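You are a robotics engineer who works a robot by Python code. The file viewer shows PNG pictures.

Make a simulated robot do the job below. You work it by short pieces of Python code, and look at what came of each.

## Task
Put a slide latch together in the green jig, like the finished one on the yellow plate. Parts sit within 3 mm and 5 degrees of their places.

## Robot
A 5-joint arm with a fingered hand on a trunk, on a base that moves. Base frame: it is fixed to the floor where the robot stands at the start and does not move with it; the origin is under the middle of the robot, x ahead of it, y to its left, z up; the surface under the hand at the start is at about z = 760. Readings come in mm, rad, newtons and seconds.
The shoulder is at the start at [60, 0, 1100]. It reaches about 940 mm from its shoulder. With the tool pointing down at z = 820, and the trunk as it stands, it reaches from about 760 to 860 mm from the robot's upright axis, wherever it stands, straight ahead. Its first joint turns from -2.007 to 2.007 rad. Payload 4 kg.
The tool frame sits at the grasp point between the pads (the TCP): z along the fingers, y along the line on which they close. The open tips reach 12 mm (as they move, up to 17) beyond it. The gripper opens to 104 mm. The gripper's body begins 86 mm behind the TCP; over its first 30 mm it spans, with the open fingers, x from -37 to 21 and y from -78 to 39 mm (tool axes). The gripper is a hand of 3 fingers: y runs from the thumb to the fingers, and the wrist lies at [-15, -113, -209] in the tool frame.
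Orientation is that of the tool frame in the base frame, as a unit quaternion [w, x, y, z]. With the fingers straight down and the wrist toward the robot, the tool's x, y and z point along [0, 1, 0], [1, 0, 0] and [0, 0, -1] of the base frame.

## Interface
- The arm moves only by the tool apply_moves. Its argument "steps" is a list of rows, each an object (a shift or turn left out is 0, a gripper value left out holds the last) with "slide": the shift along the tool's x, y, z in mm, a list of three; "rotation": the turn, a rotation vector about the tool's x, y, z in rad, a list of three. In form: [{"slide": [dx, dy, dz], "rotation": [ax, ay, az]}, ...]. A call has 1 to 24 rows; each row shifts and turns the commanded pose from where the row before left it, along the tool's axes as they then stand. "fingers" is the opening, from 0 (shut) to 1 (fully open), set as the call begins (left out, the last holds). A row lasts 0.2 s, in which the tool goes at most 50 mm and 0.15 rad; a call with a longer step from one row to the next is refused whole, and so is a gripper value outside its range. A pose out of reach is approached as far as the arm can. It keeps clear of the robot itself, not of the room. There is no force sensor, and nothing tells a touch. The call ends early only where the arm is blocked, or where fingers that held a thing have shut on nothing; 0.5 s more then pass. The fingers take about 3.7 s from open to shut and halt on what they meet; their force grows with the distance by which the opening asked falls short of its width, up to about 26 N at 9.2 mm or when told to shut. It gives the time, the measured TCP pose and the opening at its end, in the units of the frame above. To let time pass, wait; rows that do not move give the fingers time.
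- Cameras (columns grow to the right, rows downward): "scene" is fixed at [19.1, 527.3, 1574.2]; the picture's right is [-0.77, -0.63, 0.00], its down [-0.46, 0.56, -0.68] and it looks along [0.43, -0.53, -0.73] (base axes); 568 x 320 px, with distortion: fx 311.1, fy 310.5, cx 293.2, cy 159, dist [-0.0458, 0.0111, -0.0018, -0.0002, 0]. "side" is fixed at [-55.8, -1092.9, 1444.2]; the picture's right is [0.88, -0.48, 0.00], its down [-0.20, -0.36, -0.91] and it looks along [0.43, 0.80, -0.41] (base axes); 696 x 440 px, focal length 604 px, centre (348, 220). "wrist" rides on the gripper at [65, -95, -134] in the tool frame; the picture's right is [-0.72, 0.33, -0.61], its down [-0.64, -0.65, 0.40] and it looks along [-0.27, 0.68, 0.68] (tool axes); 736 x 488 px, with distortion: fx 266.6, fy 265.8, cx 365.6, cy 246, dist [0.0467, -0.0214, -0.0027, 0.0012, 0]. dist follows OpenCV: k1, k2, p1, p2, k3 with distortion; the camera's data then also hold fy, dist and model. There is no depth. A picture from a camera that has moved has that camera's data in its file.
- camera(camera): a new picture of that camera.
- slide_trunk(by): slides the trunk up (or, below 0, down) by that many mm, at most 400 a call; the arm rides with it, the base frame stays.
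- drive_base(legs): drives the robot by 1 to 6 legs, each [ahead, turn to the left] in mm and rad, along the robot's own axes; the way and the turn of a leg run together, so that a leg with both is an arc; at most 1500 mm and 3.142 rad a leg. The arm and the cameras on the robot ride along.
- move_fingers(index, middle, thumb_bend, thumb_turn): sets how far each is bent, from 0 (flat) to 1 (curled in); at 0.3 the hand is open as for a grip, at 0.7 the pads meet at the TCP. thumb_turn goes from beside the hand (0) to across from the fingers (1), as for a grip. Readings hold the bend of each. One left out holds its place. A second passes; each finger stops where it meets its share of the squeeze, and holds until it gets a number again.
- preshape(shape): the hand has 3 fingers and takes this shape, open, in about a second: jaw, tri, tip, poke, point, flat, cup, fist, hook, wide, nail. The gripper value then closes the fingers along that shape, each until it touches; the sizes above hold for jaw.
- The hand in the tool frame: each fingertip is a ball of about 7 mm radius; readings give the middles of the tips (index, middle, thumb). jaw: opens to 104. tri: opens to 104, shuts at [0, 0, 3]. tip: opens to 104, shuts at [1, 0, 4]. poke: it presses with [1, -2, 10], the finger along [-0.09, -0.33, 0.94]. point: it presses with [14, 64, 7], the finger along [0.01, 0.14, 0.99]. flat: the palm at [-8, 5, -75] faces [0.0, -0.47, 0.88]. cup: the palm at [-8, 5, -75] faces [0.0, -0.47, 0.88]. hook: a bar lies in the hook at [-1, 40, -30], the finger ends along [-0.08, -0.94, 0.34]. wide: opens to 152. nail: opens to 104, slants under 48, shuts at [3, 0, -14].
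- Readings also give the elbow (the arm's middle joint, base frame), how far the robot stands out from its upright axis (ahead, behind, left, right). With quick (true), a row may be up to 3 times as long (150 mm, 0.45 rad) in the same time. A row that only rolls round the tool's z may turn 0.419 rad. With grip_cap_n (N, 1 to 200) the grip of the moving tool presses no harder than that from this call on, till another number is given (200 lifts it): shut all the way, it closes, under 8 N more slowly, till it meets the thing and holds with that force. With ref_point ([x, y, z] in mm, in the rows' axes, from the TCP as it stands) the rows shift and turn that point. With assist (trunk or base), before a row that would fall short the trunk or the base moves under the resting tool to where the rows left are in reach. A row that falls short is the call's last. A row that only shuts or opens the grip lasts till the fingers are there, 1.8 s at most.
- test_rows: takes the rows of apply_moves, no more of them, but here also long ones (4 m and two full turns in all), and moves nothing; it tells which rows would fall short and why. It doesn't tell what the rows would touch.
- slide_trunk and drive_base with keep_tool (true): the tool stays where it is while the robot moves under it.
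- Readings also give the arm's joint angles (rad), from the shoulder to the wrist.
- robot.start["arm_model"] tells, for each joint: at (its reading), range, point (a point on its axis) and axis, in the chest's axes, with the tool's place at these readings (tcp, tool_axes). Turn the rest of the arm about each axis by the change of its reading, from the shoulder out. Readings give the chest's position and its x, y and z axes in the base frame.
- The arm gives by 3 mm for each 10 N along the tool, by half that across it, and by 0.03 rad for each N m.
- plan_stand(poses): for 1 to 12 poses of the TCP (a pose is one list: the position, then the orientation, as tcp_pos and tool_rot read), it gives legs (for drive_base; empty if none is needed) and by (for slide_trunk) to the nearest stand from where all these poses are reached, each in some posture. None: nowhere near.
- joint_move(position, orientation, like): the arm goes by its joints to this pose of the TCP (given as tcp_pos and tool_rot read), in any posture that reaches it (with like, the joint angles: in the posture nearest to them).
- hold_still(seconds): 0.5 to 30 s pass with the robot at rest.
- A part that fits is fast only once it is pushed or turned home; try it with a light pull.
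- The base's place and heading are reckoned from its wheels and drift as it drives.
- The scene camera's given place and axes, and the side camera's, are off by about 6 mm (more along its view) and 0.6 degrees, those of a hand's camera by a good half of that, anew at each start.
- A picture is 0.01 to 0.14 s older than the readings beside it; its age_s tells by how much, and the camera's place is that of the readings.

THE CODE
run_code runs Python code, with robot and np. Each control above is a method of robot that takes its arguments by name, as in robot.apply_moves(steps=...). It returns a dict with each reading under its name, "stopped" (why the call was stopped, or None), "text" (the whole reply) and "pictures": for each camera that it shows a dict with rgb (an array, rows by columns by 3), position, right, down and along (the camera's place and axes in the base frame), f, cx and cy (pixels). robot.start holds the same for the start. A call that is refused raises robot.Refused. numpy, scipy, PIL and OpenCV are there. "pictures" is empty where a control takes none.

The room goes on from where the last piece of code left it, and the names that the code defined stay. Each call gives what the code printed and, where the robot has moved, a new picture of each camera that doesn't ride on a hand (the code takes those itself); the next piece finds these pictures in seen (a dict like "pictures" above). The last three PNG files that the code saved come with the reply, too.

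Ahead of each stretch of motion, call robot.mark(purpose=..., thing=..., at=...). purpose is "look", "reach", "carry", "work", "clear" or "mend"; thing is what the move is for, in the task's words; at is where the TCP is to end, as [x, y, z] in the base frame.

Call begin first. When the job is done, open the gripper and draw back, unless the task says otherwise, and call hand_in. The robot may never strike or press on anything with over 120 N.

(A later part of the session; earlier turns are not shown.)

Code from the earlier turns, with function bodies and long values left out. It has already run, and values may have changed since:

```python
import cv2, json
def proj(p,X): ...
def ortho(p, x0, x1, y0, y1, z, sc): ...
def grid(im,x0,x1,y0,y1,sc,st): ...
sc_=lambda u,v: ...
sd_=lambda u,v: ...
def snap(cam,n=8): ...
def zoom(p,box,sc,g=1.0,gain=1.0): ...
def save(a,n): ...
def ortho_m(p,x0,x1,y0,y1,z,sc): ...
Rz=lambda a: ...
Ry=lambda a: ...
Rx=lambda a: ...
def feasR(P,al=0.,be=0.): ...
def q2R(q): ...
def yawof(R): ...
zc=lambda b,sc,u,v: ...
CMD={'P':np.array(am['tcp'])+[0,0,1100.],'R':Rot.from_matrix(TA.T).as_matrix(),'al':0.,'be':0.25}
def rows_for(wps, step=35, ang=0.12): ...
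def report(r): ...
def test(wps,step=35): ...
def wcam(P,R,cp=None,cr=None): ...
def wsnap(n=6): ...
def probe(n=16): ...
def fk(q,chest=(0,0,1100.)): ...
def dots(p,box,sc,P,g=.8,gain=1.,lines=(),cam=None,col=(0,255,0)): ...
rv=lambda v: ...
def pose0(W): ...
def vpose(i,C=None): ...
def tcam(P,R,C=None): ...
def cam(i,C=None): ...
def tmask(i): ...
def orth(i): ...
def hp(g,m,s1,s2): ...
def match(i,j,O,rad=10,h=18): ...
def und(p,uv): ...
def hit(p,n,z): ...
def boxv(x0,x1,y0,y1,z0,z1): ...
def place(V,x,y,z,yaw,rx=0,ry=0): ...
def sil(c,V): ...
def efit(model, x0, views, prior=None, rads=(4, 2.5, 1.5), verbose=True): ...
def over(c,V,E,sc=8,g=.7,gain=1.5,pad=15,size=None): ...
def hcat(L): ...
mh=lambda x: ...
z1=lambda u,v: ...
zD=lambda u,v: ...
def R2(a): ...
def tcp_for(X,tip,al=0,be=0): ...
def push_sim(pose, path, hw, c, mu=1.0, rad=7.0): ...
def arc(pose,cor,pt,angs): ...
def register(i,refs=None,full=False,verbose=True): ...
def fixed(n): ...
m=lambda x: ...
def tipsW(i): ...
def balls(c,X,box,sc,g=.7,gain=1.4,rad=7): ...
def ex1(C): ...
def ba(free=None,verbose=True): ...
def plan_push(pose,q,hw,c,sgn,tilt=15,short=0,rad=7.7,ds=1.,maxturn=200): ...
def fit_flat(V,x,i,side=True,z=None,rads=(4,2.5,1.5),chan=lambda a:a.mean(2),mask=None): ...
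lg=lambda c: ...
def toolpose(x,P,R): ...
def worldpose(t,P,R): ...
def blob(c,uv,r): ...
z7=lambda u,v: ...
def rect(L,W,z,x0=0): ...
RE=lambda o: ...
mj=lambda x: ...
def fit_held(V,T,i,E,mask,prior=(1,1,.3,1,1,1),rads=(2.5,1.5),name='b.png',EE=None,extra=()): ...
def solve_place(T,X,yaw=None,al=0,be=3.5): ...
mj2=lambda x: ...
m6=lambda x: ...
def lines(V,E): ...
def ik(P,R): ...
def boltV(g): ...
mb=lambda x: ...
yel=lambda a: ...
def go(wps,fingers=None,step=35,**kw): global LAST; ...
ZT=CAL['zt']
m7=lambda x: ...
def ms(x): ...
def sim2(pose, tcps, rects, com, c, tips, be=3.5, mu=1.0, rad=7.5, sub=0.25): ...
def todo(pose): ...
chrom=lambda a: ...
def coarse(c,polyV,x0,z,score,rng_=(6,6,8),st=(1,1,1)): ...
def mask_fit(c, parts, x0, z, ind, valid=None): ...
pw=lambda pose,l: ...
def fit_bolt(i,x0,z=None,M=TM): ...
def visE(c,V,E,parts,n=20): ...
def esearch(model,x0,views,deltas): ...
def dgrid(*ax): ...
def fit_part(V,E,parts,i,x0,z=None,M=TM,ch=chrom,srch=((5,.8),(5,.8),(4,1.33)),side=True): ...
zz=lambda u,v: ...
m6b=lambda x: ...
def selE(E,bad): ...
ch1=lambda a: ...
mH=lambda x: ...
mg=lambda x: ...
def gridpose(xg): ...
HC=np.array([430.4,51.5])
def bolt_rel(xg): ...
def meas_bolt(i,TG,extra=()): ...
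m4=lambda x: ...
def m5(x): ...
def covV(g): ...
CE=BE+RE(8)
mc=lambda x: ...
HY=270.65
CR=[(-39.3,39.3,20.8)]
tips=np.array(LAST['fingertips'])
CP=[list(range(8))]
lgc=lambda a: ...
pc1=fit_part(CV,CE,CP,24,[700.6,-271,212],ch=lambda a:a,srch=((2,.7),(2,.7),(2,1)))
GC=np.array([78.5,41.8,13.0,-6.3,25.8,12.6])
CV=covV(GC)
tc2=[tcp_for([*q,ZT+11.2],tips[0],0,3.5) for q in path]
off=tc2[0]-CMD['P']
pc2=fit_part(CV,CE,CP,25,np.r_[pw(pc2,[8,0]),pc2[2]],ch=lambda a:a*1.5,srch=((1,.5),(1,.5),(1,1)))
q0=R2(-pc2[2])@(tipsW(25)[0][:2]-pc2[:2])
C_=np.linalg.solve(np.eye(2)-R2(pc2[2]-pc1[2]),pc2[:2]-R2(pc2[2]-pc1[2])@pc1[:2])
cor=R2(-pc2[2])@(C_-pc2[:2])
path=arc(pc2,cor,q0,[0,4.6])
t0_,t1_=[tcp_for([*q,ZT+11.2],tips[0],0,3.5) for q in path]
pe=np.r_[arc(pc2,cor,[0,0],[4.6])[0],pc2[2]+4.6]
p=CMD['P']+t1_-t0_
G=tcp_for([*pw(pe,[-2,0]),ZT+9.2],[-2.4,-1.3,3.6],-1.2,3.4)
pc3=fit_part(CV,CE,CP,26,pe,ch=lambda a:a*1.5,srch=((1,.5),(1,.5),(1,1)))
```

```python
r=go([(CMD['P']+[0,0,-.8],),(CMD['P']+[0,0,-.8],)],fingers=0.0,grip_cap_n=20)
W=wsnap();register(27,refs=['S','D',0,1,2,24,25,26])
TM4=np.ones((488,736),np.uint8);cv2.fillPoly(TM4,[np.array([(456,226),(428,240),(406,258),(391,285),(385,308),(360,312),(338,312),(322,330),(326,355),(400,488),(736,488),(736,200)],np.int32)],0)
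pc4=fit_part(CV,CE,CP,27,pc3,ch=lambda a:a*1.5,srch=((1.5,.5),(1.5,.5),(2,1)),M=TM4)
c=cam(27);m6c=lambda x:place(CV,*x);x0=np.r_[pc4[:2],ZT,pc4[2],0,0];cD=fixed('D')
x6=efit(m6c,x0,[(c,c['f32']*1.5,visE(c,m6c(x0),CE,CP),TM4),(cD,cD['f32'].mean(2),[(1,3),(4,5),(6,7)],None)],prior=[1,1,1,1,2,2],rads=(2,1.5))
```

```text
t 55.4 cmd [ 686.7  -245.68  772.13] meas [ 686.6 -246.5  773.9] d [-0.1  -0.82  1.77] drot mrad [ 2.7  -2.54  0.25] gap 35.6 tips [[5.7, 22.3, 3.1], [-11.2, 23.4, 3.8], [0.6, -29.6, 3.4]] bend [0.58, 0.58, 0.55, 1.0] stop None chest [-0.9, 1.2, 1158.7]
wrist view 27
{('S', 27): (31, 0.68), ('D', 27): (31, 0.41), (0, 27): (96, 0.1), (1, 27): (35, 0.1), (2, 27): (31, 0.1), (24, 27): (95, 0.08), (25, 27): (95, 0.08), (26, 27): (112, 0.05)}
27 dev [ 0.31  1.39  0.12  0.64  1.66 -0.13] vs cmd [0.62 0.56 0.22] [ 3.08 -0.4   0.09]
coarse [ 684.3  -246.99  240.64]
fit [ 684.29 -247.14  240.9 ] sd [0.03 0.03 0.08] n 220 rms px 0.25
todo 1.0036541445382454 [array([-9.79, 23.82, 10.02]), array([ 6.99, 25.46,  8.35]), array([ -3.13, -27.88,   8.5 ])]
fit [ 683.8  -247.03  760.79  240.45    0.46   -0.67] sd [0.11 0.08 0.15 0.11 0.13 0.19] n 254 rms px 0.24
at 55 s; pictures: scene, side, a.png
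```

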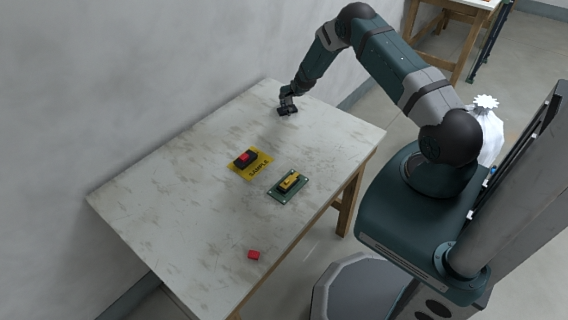

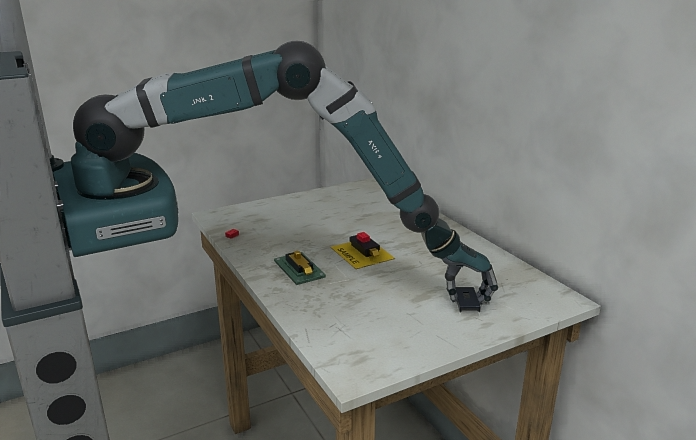

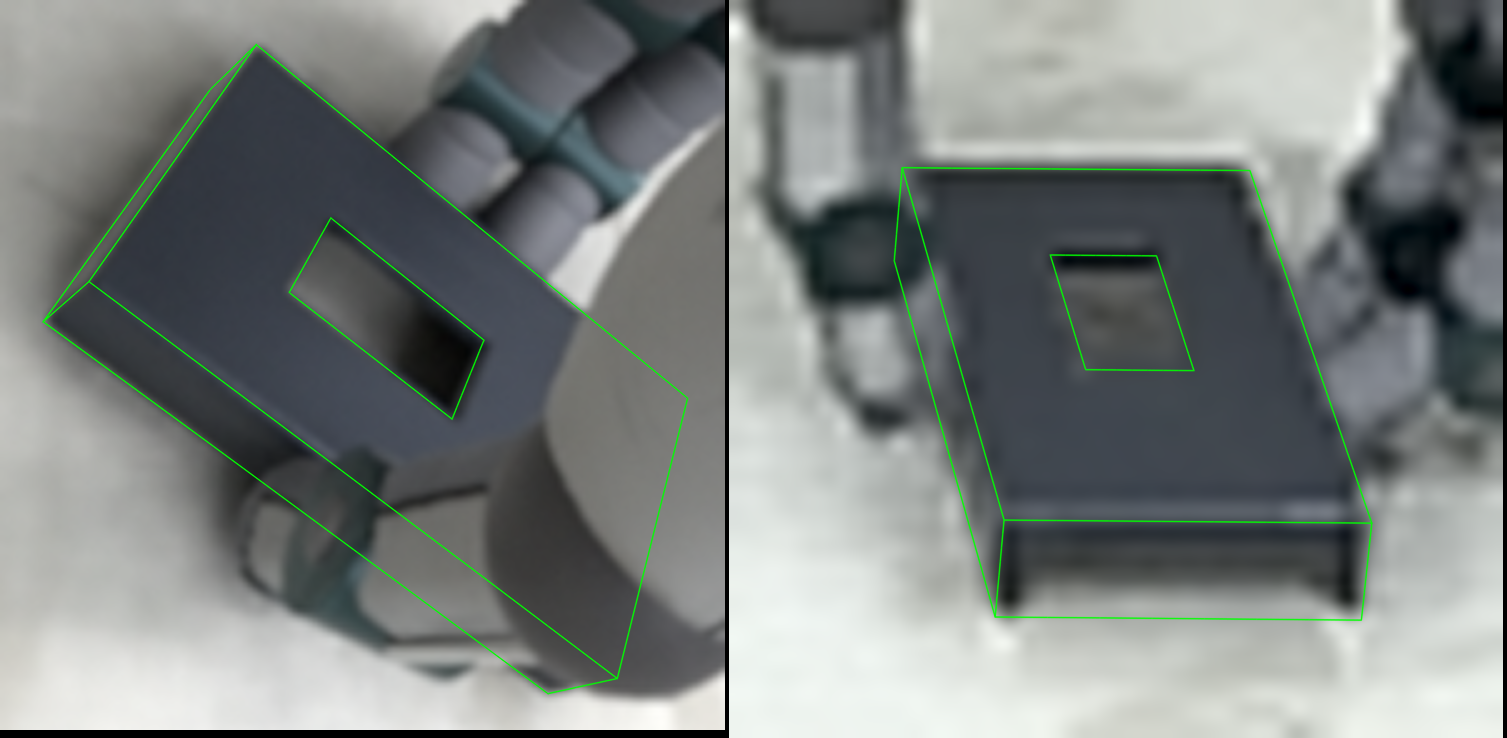

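```python
TC=toolpose(np.r_[pc4[:2],ZT+.2,pc4[2],0,0],*vpose(27))
CT=HC+R2(HY)@[-1.75,0]
v,w=solve_place(TC,np.r_[HC+R2(HY)@[-3,0],795],al=-1.2,be=2.8);print(v,w)
p=CMD['P'];Hv=v[:3]-[1.2,-.5,0]
robot.mark(purpose='carry',thing='latch cover',at=(v[:3]-[0,0,18]).round().tolist())
r=go([(p+[0,0,8],-1.2,3.4,8),(p+[-6,7,28],),(p+[-32,36,50],),(Hv+[45,-55,28],-1.2,2.8),(Hv+[10,-12,22],),(Hv+[0,0,13],),(Hv,-1.2,2.8,7)],step=40)
W=wsnap();register(28,refs=['S','D',7,8,12,19,20,21])
save(zoom(W,(215,200,440,420),5,.7,1.5),'b.png')
def meas_cover(i,T,hE=[(1,5,0,.4)],cE=None,prior=[1,1,.5,1,1,1.5]):
    c=cam(i);cD=fixed('D');x0=worldpose(T,*vpose(i));print('pred',x0)
    Ev=selE(visE(c,m6c(x0),CE,CP),cE or [])
    x=efit(m6c,x0,[(c,c['f32']*1.5,Ev,TM4)],prior=prior,rads=(2,1.5));V=m6c(x);Vh=mH([*HC,HY])
    save(hcat([dots(c,(265,225,410,375),6,[],.7,2,lines(V,Ev)+lines(Vh,[(1,3),(1,5),(0,1)])),dots(cD,(277,235,325,280),16,[],.7,2,lines(V,visE(cD,V,CE,CP))+lines(Vh,[(1,5),(5,7),(6,7),(4,5)]))]),'a.png')
    Q=place([[-39.25,0,0],[39.25,0,0]],*x);print('ends rel housing',np.c_[(Q[:,:2]-HC)@R2(HY),Q[:,2]]);return x,toolpose(x,*vpose(i))
xv,TC2=meas_cover(28,TC)
```

```text
[431.94  57.88 807.15  -1.2    2.8 ] [430.37  54.5  795.   270.76   0.19  -0.57]
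t 59.1 cmd [430.74  58.38 807.15] meas [431.8  57.7 805. ] d [ 1.06 -0.68 -2.15] drot mrad [-0.18  4.39  2.42] gap 33.9 tips [[5.7, 22.3, 3.1], [-11.2, 23.4, 3.8], [-1.4, -28.4, 3.0]] bend [0.58, 0.58, 0.55, 1.0] stop None chest [-0.8, 1.2, 1158.7]
wrist view 28
{('S', 28): (98, 0.28), ('D', 28): (74, 0.36), (7, 28): (282, 0.12), (8, 28): (267, 0.12), (12, 28): (301, 0.12), (19, 28): (323, 0.11), (20, 28): (320, 0.1), (21, 28): (317, 0.08)}
28 dev [ 0.16  0.07  0.76 -0.13 -1.37  0.6 ] vs cmd [ 2.12  0.06 -1.26] [0.68 2.06 4.73]
pred [431.27  55.09 793.73 270.59   0.14  -0.45]
fit [431.    54.95 793.85 272.33   0.46  -0.83] sd [0.15 0.04 0.18 0.1  0.14 0.14] n 256 rms px 0.25
ends rel housing [[-42.67  -0.51 793.28]
 [ 35.79   1.79 794.41]]
at 59 s; pictures: scene, side, b.png, a.png
```

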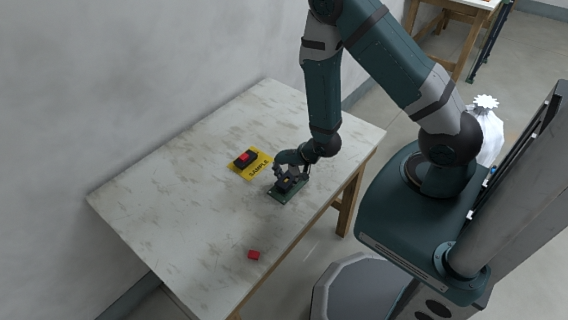

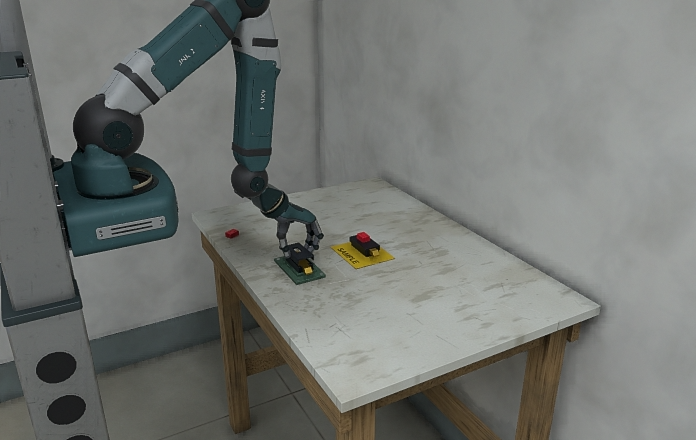

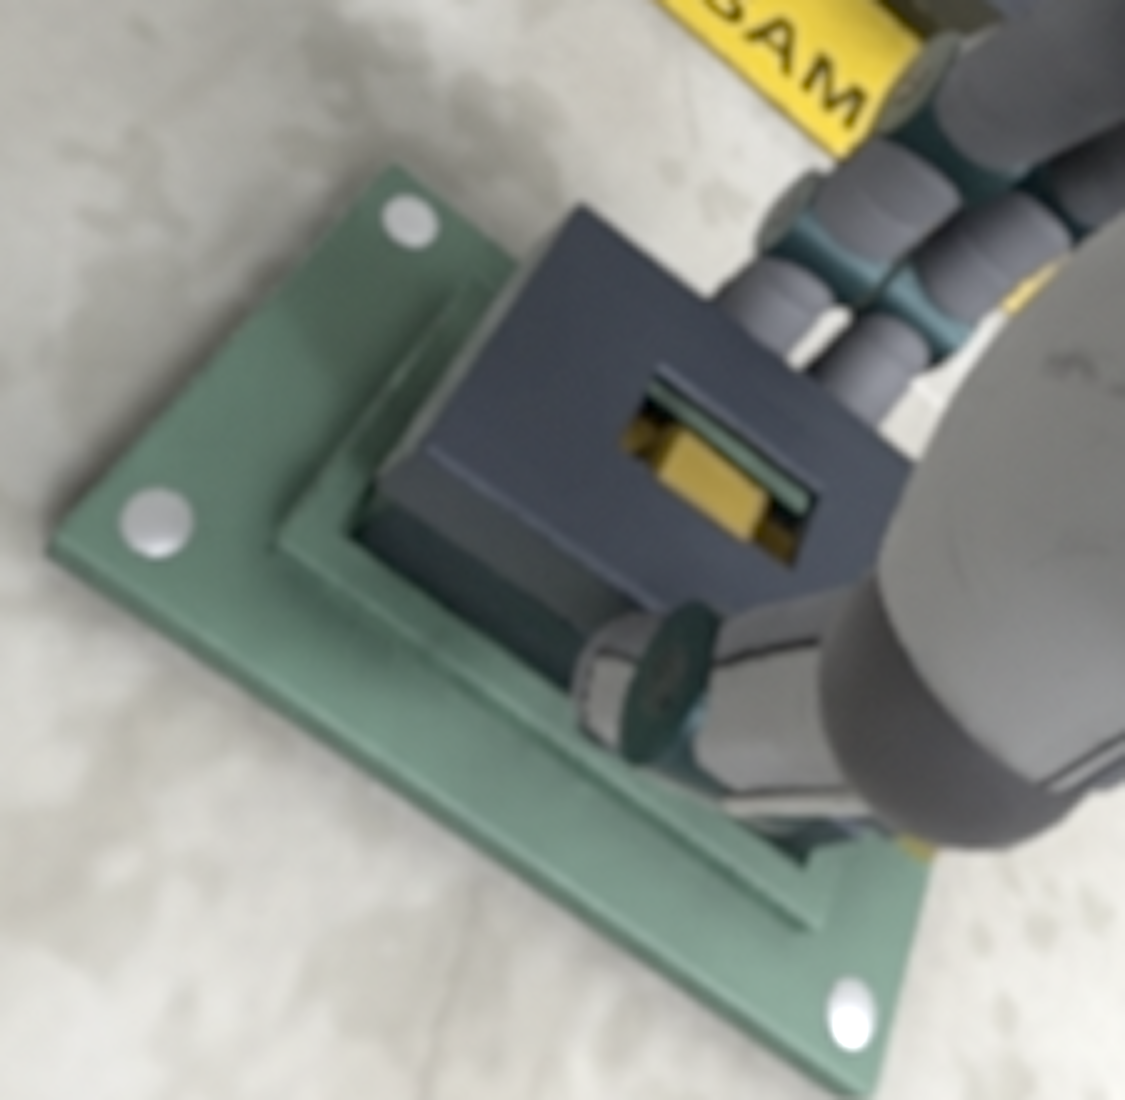

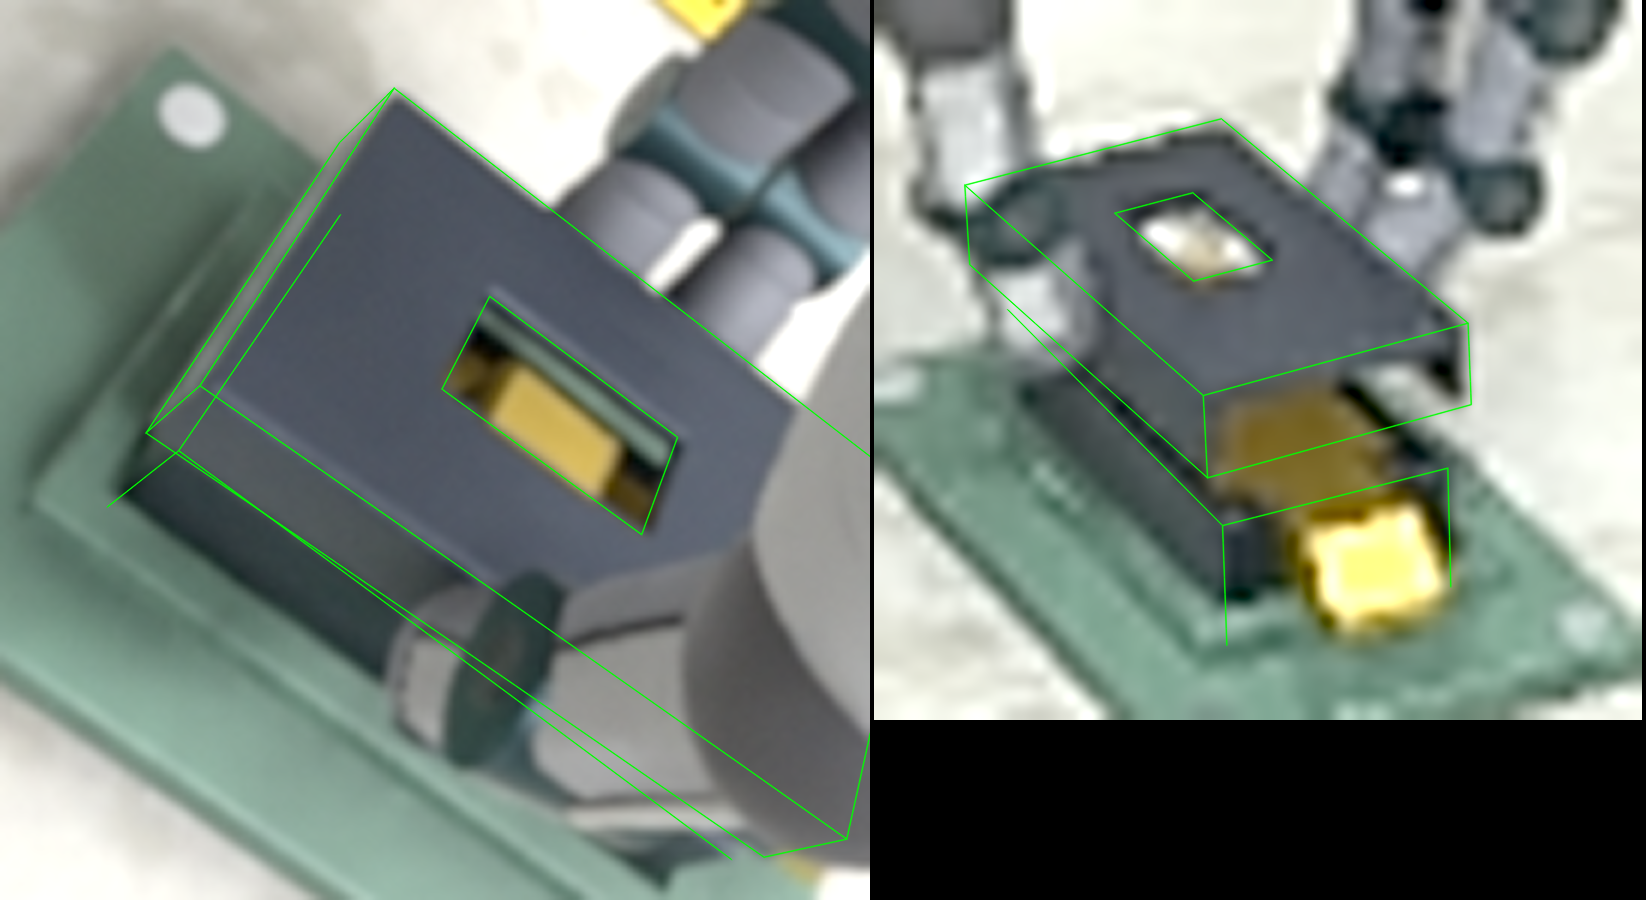

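```python
c=cam(28);cD=fixed('D');cS=fixed('S')
x0=xv.copy()
Ew=[(0,4,0,.4),(0,2),(3,7,0,.3),(3,7,.7,.82),(8,9),(9,10)]
xs_=efit(m6c,x0,[(c,c['f32']*1.5,Ew,TM4),(cD,cD['f32'].mean(2),[(1,3,.35,1),(3,7,0,.4),(6,7),(3,7,.75,1)],None)],prior=[1,1,.5,1,1,1.5],rads=(2,1.5))
save(hcat([zoom(cam(i),(275,230,405,350),7,.6,2.5) for i in(27,28)]),'a.png')
def rectify(c,x,z,box=(-50,45,-32,32),sc=10,gain=2.5):
    us=np.arange(box[0],box[1],1/sc);vs=np.arange(box[3],box[2],-1/sc);U,Vv=np.meshgrid(us,vs);uv=proj(c,place(np.c_[U.ravel(),Vv.ravel(),np.full(U.size,z)],*x)).astype(np.float32)
    im=cv2.remap(c['f32'],uv[:,0].reshape(U.shape),uv[:,1].reshape(U.shape),cv2.INTER_CUBIC);im=((im*gain/255).clip(0,1)**.7*255).astype(np.uint8)
    for u in range(int(np.ceil(box[0]/5))*5,box[1],5):
        cv2.putText(im,str(u),(int((u-box[0])*sc)-10,14),0,.4,(255,0,0))
        for v in range(int(np.ceil(box[2]/5))*5,box[3],5):cv2.circle(im,(int((u-box[0])*sc),int((box[3]-v)*sc)),1,(255,0,255),-1)
    for v in range(int(np.ceil(box[2]/5))*5,box[3],5):cv2.putText(im,str(v),(2,int((box[3]-v)*sc)+4),0,.4,(255,0,0))
    return im
save(np.vstack([rectify(cam(27),np.r_[pc4[:2],ZT,pc4[2],0,0],13),rectify(c,np.r_[HC,793.8,HY,0,0],13)]),'b.png')
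```

```text
fit [430.57  55.03 794.48 271.97  -0.11  -1.52] sd [0.17 0.04 0.19 0.16 0.29 0.33] n 143 rms px 0.22
at 59 s; pictures: a.png, b.png
```

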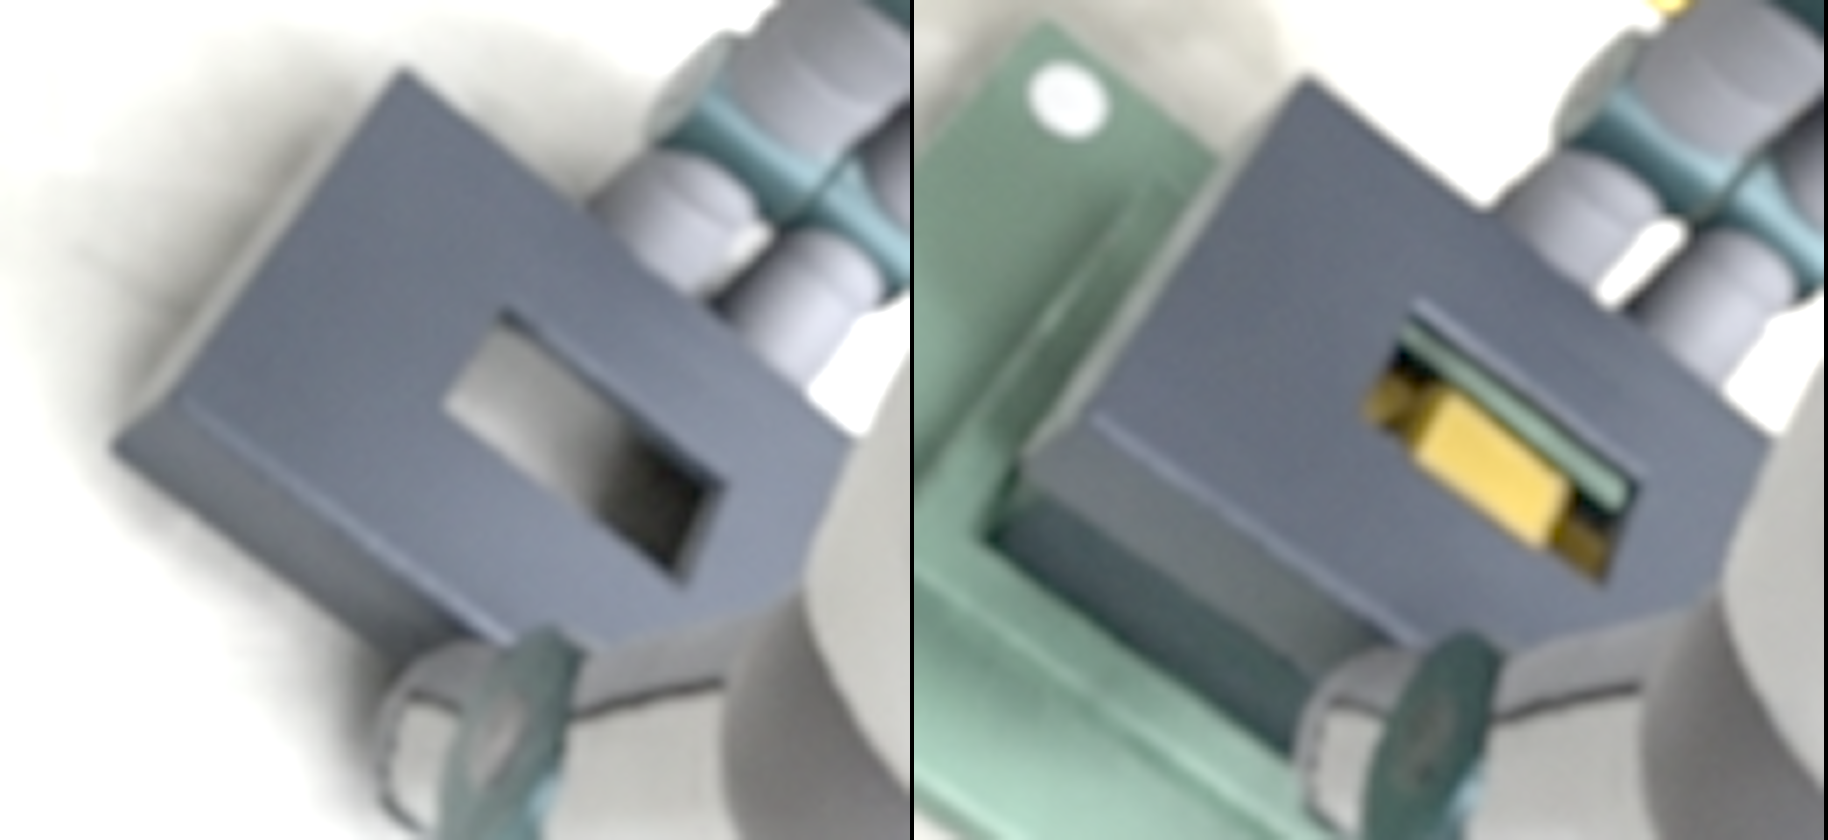

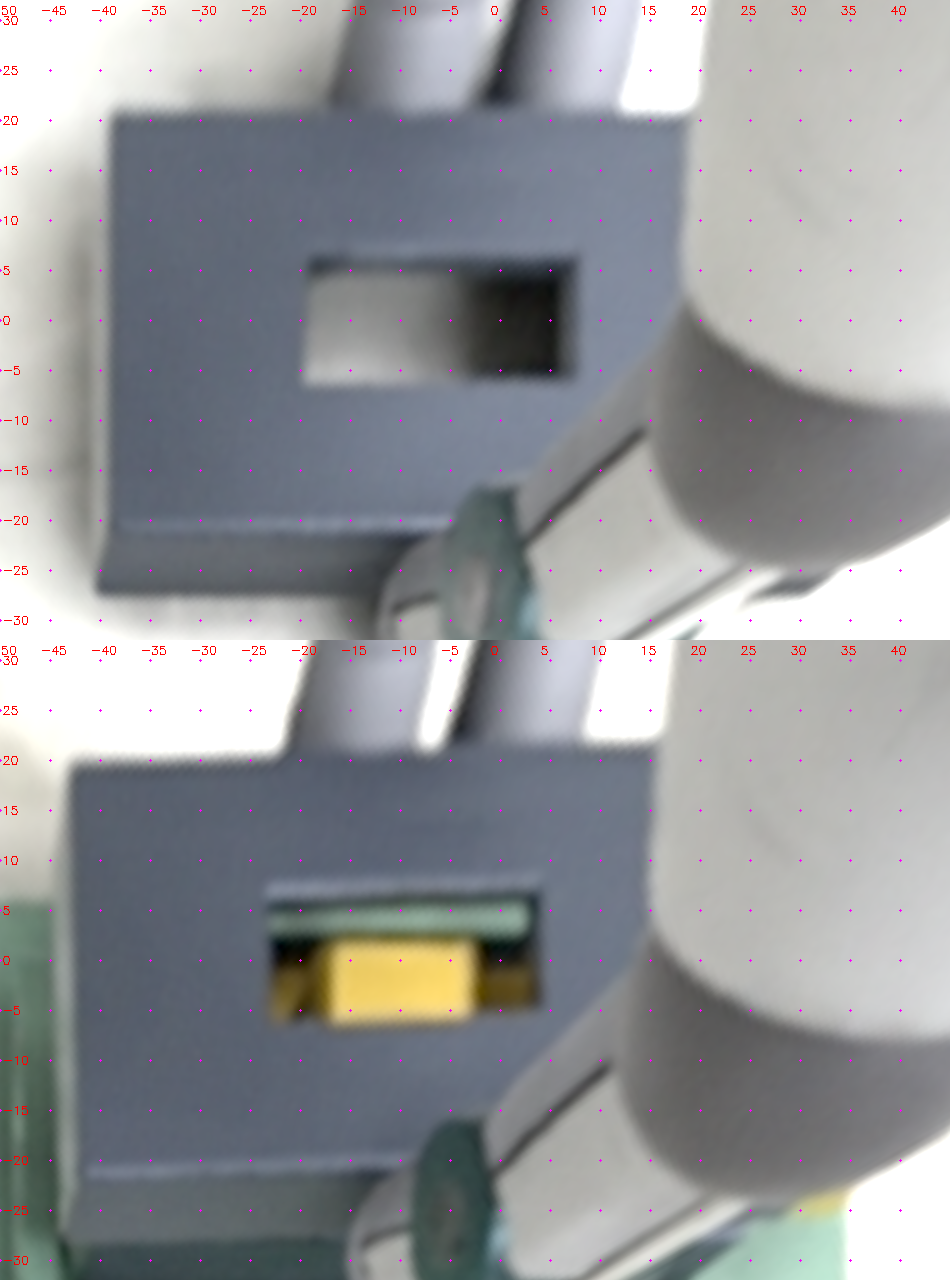

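```python
xm=(xv*2+xs_)/3;P,R=vpose(28);TC2=toolpose(xm,P,R);off=P-CMD['P']
v,w=solve_place(TC2,np.r_[HC+R2(HY)@[-3.0,-.1],788.6],al=-1.3,be=3.85);print(v,w)
r=go([(v[:3]-off,-1.3,3.85)],step=2.8)
W=wsnap();register(29,refs=['S','D',7,8,12,20,21,28])
xv2,TC3=meas_cover(29,TC2,cE=[(1,3),(1,5),(0,1),(2,3)])
save(rectify(cam(29),np.r_[HC,xv2[2],HY,0,0],13),'b.png')
```

```text
[432.33  57.72 800.49  -1.3    3.85] [430.27  54.5  788.6  270.88   0.42  -0.13]
t 59.9 cmd [430.2   57.66 801.76] meas [431.6  58.3 801.5] d [ 1.4   0.64 -0.26] drot mrad [ 2.38 -2.31 -3.77] gap 33.9 tips [[5.7, 22.3, 3.1], [-11.2, 23.4, 3.8], [-1.4, -28.4, 3.0]] bend [0.58, 0.58, 0.55, 1.0] stop None chest [-0.7, 1.2, 1158.7]
wrist view 29
{('S', 29): (96, 0.26), ('D', 29): (72, 0.35), (7, 29): (288, 0.13), (8, 29): (276, 0.11), (12, 29): (304, 0.12), (20, 29): (320, 0.11), (21, 29): (320, 0.09), (28, 29): (320, 0.09)}
29 dev [ 0.78 -0.04  0.6  -1.34 -0.74 -1.19] vs cmd [ 1.93  0.49 -0.21] [ 0.85 -3.19 -4.44]
pred [430.08  54.88 789.66 271.16   0.39  -0.32]
fit [429.53  54.98 790.27 270.76   0.04  -0.14] sd [0.18 0.04 0.21 0.15 0.22 0.2 ] n 175 rms px 0.21
ends rel housing [[-42.74  -0.91 790.17]
 [ 35.76  -0.75 790.36]]
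at 60 s; pictures: scene, side, a.png, b.png
```

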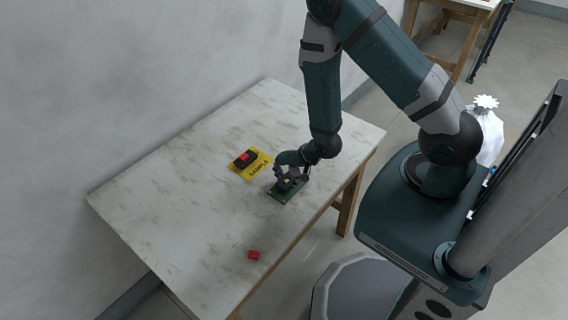

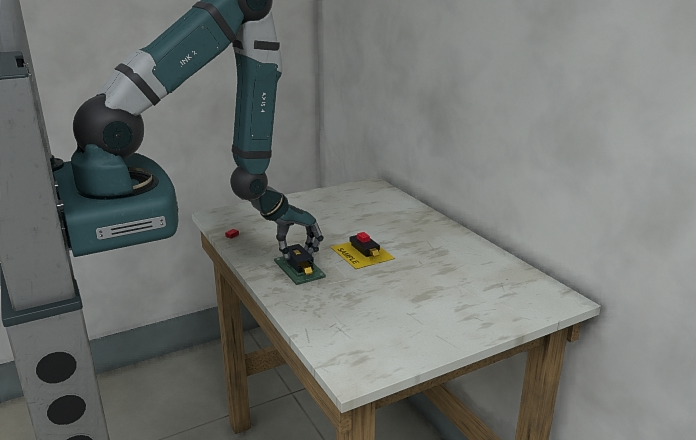

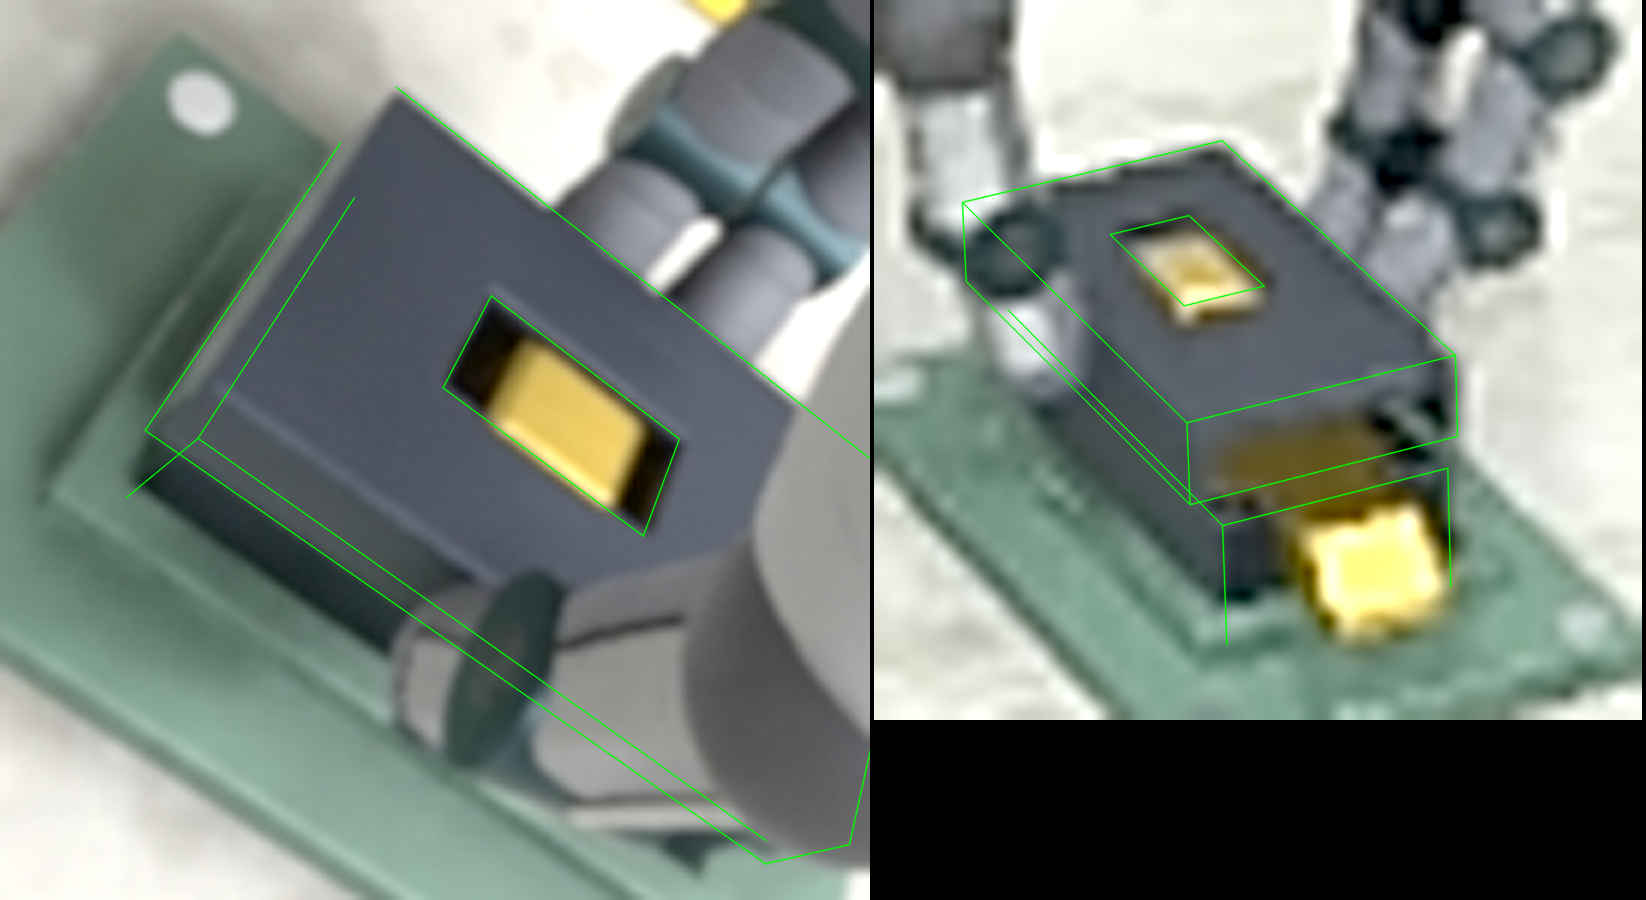

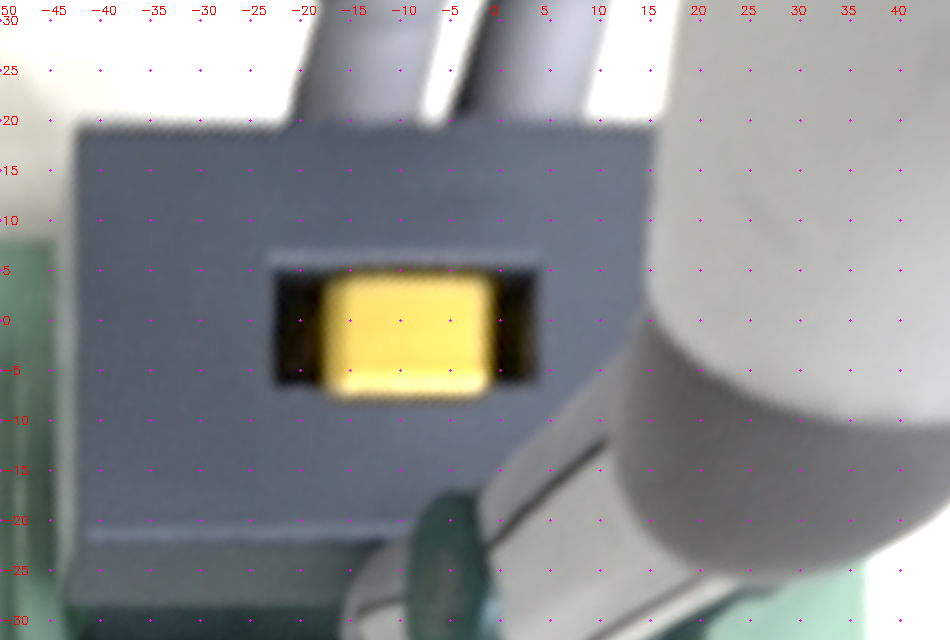

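```python
p=CMD['P']
r=go([(p+[.4,-.5,-2],),(p+[.4,-1.2,-7.5],)],step=2.8)
W=wsnap();register(30,refs=['S','D',7,8,21,28,29])
xv3,TC4=meas_cover(30,TC3,cE=[(1,3),(1,5),(0,1),(2,3),(8,9),(10,11),(9,10)])
save(rectify(cam(30),np.r_[HC,xv3[2],HY,0,0],13),'b.png')
```

```text
t 60.8 cmd [430.6   56.46 794.26] meas [432.4  57.2 792.5] d [ 1.8   0.74 -1.76] drot mrad [ 0.9   1.96 -0.01] gap 33.9 tips [[5.7, 22.3, 3.1], [-11.2, 23.4, 3.8], [-1.4, -28.4, 3.0]] bend [0.58, 0.58, 0.55, 1.0] stop None chest [-0.7, 1.1, 1158.7]
wrist view 30
{('S', 30): (87, 0.3), ('D', 30): (61, 0.35), (7, 30): (272, 0.13), (8, 30): (283, 0.1), (21, 30): (310, 0.11), (28, 30): (295, 0.1), (29, 30): (305, 0.09)}
30 dev [ 0.41 -0.36  0.33  0.14 -1.21 -0.65] vs cmd [ 2.22  0.61 -1.18] [ 1.69 -0.43 -1.14]
pred [430.18  53.95 781.79 270.39  -0.02   0.02]
fit [430.34  54.   781.63 270.34  -0.09  -0.2 ] sd [0.27 0.05 0.35 0.16 0.44 0.23] n 132 rms px 0.15
ends rel housing [[-41.75   0.18 781.49]
 [ 36.75  -0.24 781.76]]
at 61 s; pictures: scene, side, a.png, b.png
```

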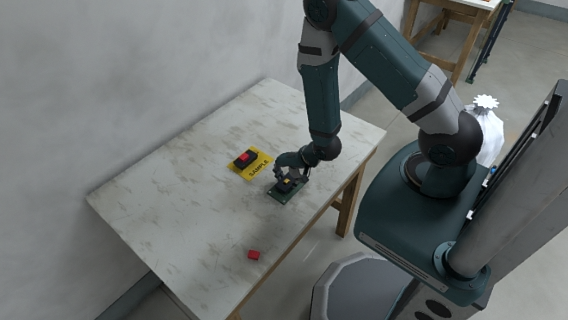

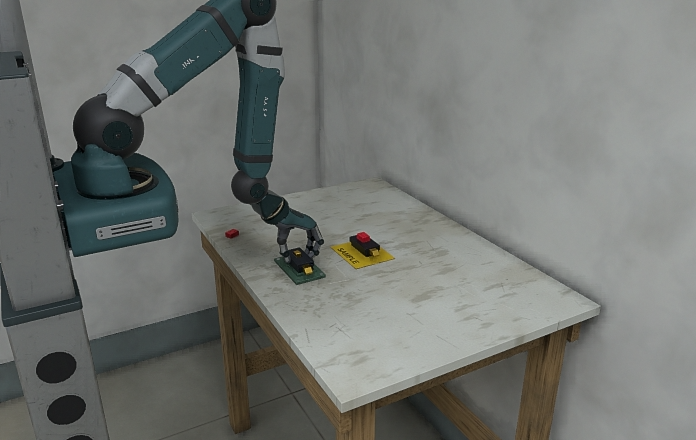

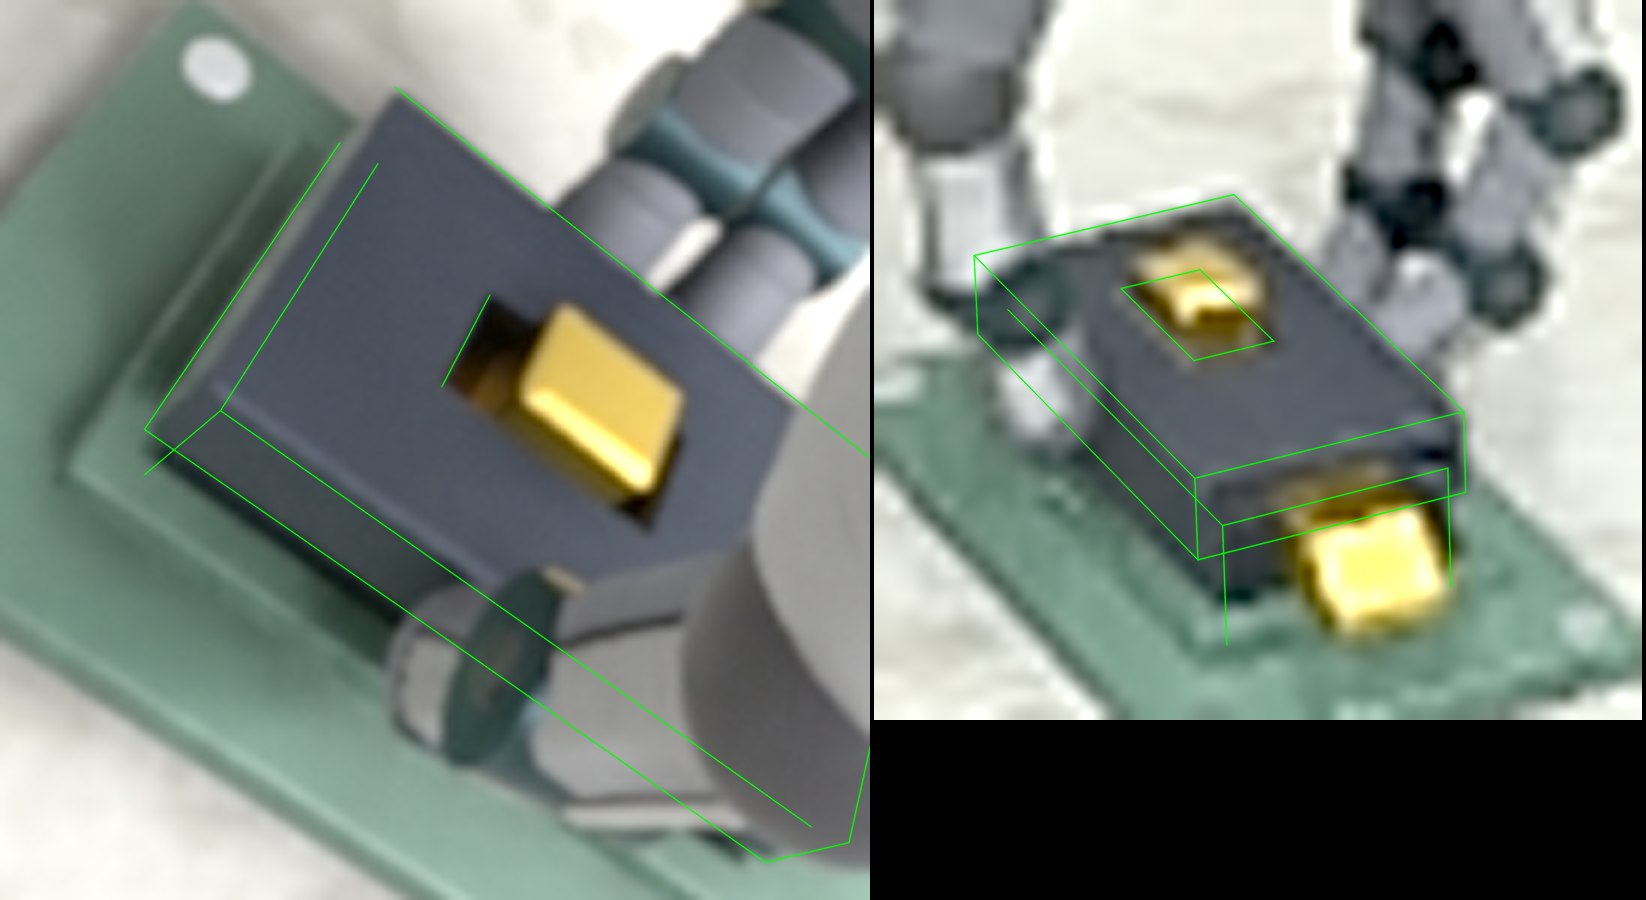

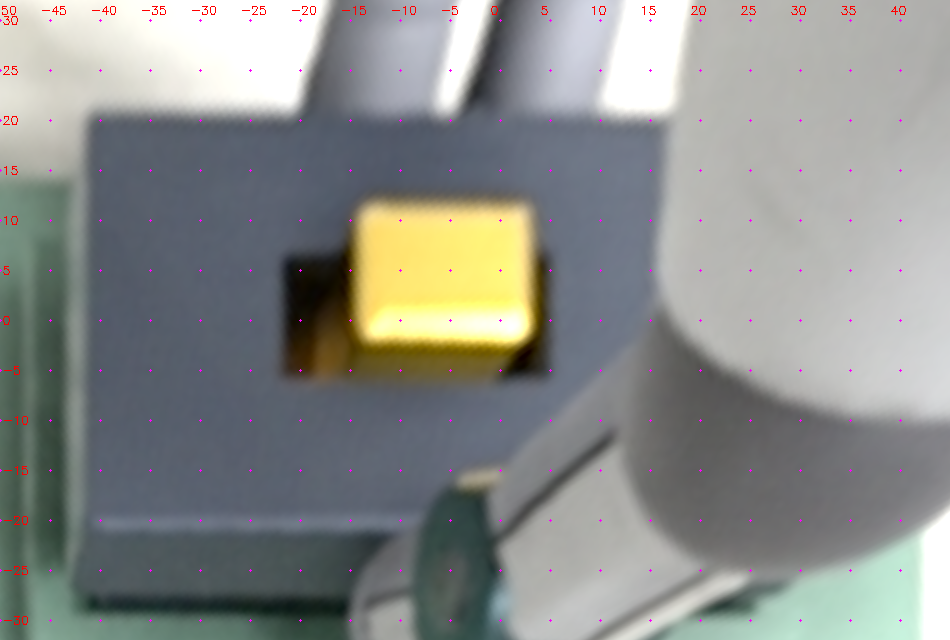

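```python
p=CMD['P']
robot.mark(purpose='work',thing='latch cover (press it home)',at=[432,56,788])
r=go([(p+[0,-.9,-2.5],),(p+[0,-.9,-10],)],step=2.5,grip_cap_n=200)
W=wsnap();register(31,refs=['S','D',7,8,21,29,30])
xv4,TC5=meas_cover(31,TC4,cE=[(1,3),(1,5),(0,1),(2,3),(8,9),(10,11),(9,10)],prior=[.3,1,1.5,.5,1,1.5])
save(rectify(cam(31),np.r_[HC,777.3,HY,0,0],13),'b.png')
```

```text
t 61.9 cmd [430.6   55.56 784.26] meas [432.8  56.5 789.2] d [2.2  0.94 4.94] drot mrad [-0.34  0.59 -2.46] gap 33.3 tips [[5.7, 22.3, 3.1], [-10.4, 23.2, 3.8], [-0.5, -28.9, 2.8]] bend [0.58, 0.58, 0.55, 1.0] stop None chest [-0.9, -0.4, 1158.3]
wrist view 31
{('S', 31): (80, 0.27), ('D', 31): (57, 0.33), (7, 31): (263, 0.14), (8, 31): (275, 0.1), (21, 31): (298, 0.11), (29, 31): (293, 0.1), (30, 31): (298, 0.08)}
31 dev [ 0.18 -0.37  0.28 -1.37 -1.   -0.48] vs cmd [2.52 0.38 4.88] [-1.95 -1.91 -3.08]
pred [430.68  52.86 777.68 270.3    0.13  -0.29]
fit [430.23  53.51 778.85 270.46   4.42   0.05] sd [0.24 0.05 0.3  0.15 0.51 0.25] n 131 rms px 0.22
ends rel housing [[-41.26  -0.01 778.88]
 [ 37.24  -0.27 778.81]]
at 62 s; pictures: scene, side, a.png, b.png
```

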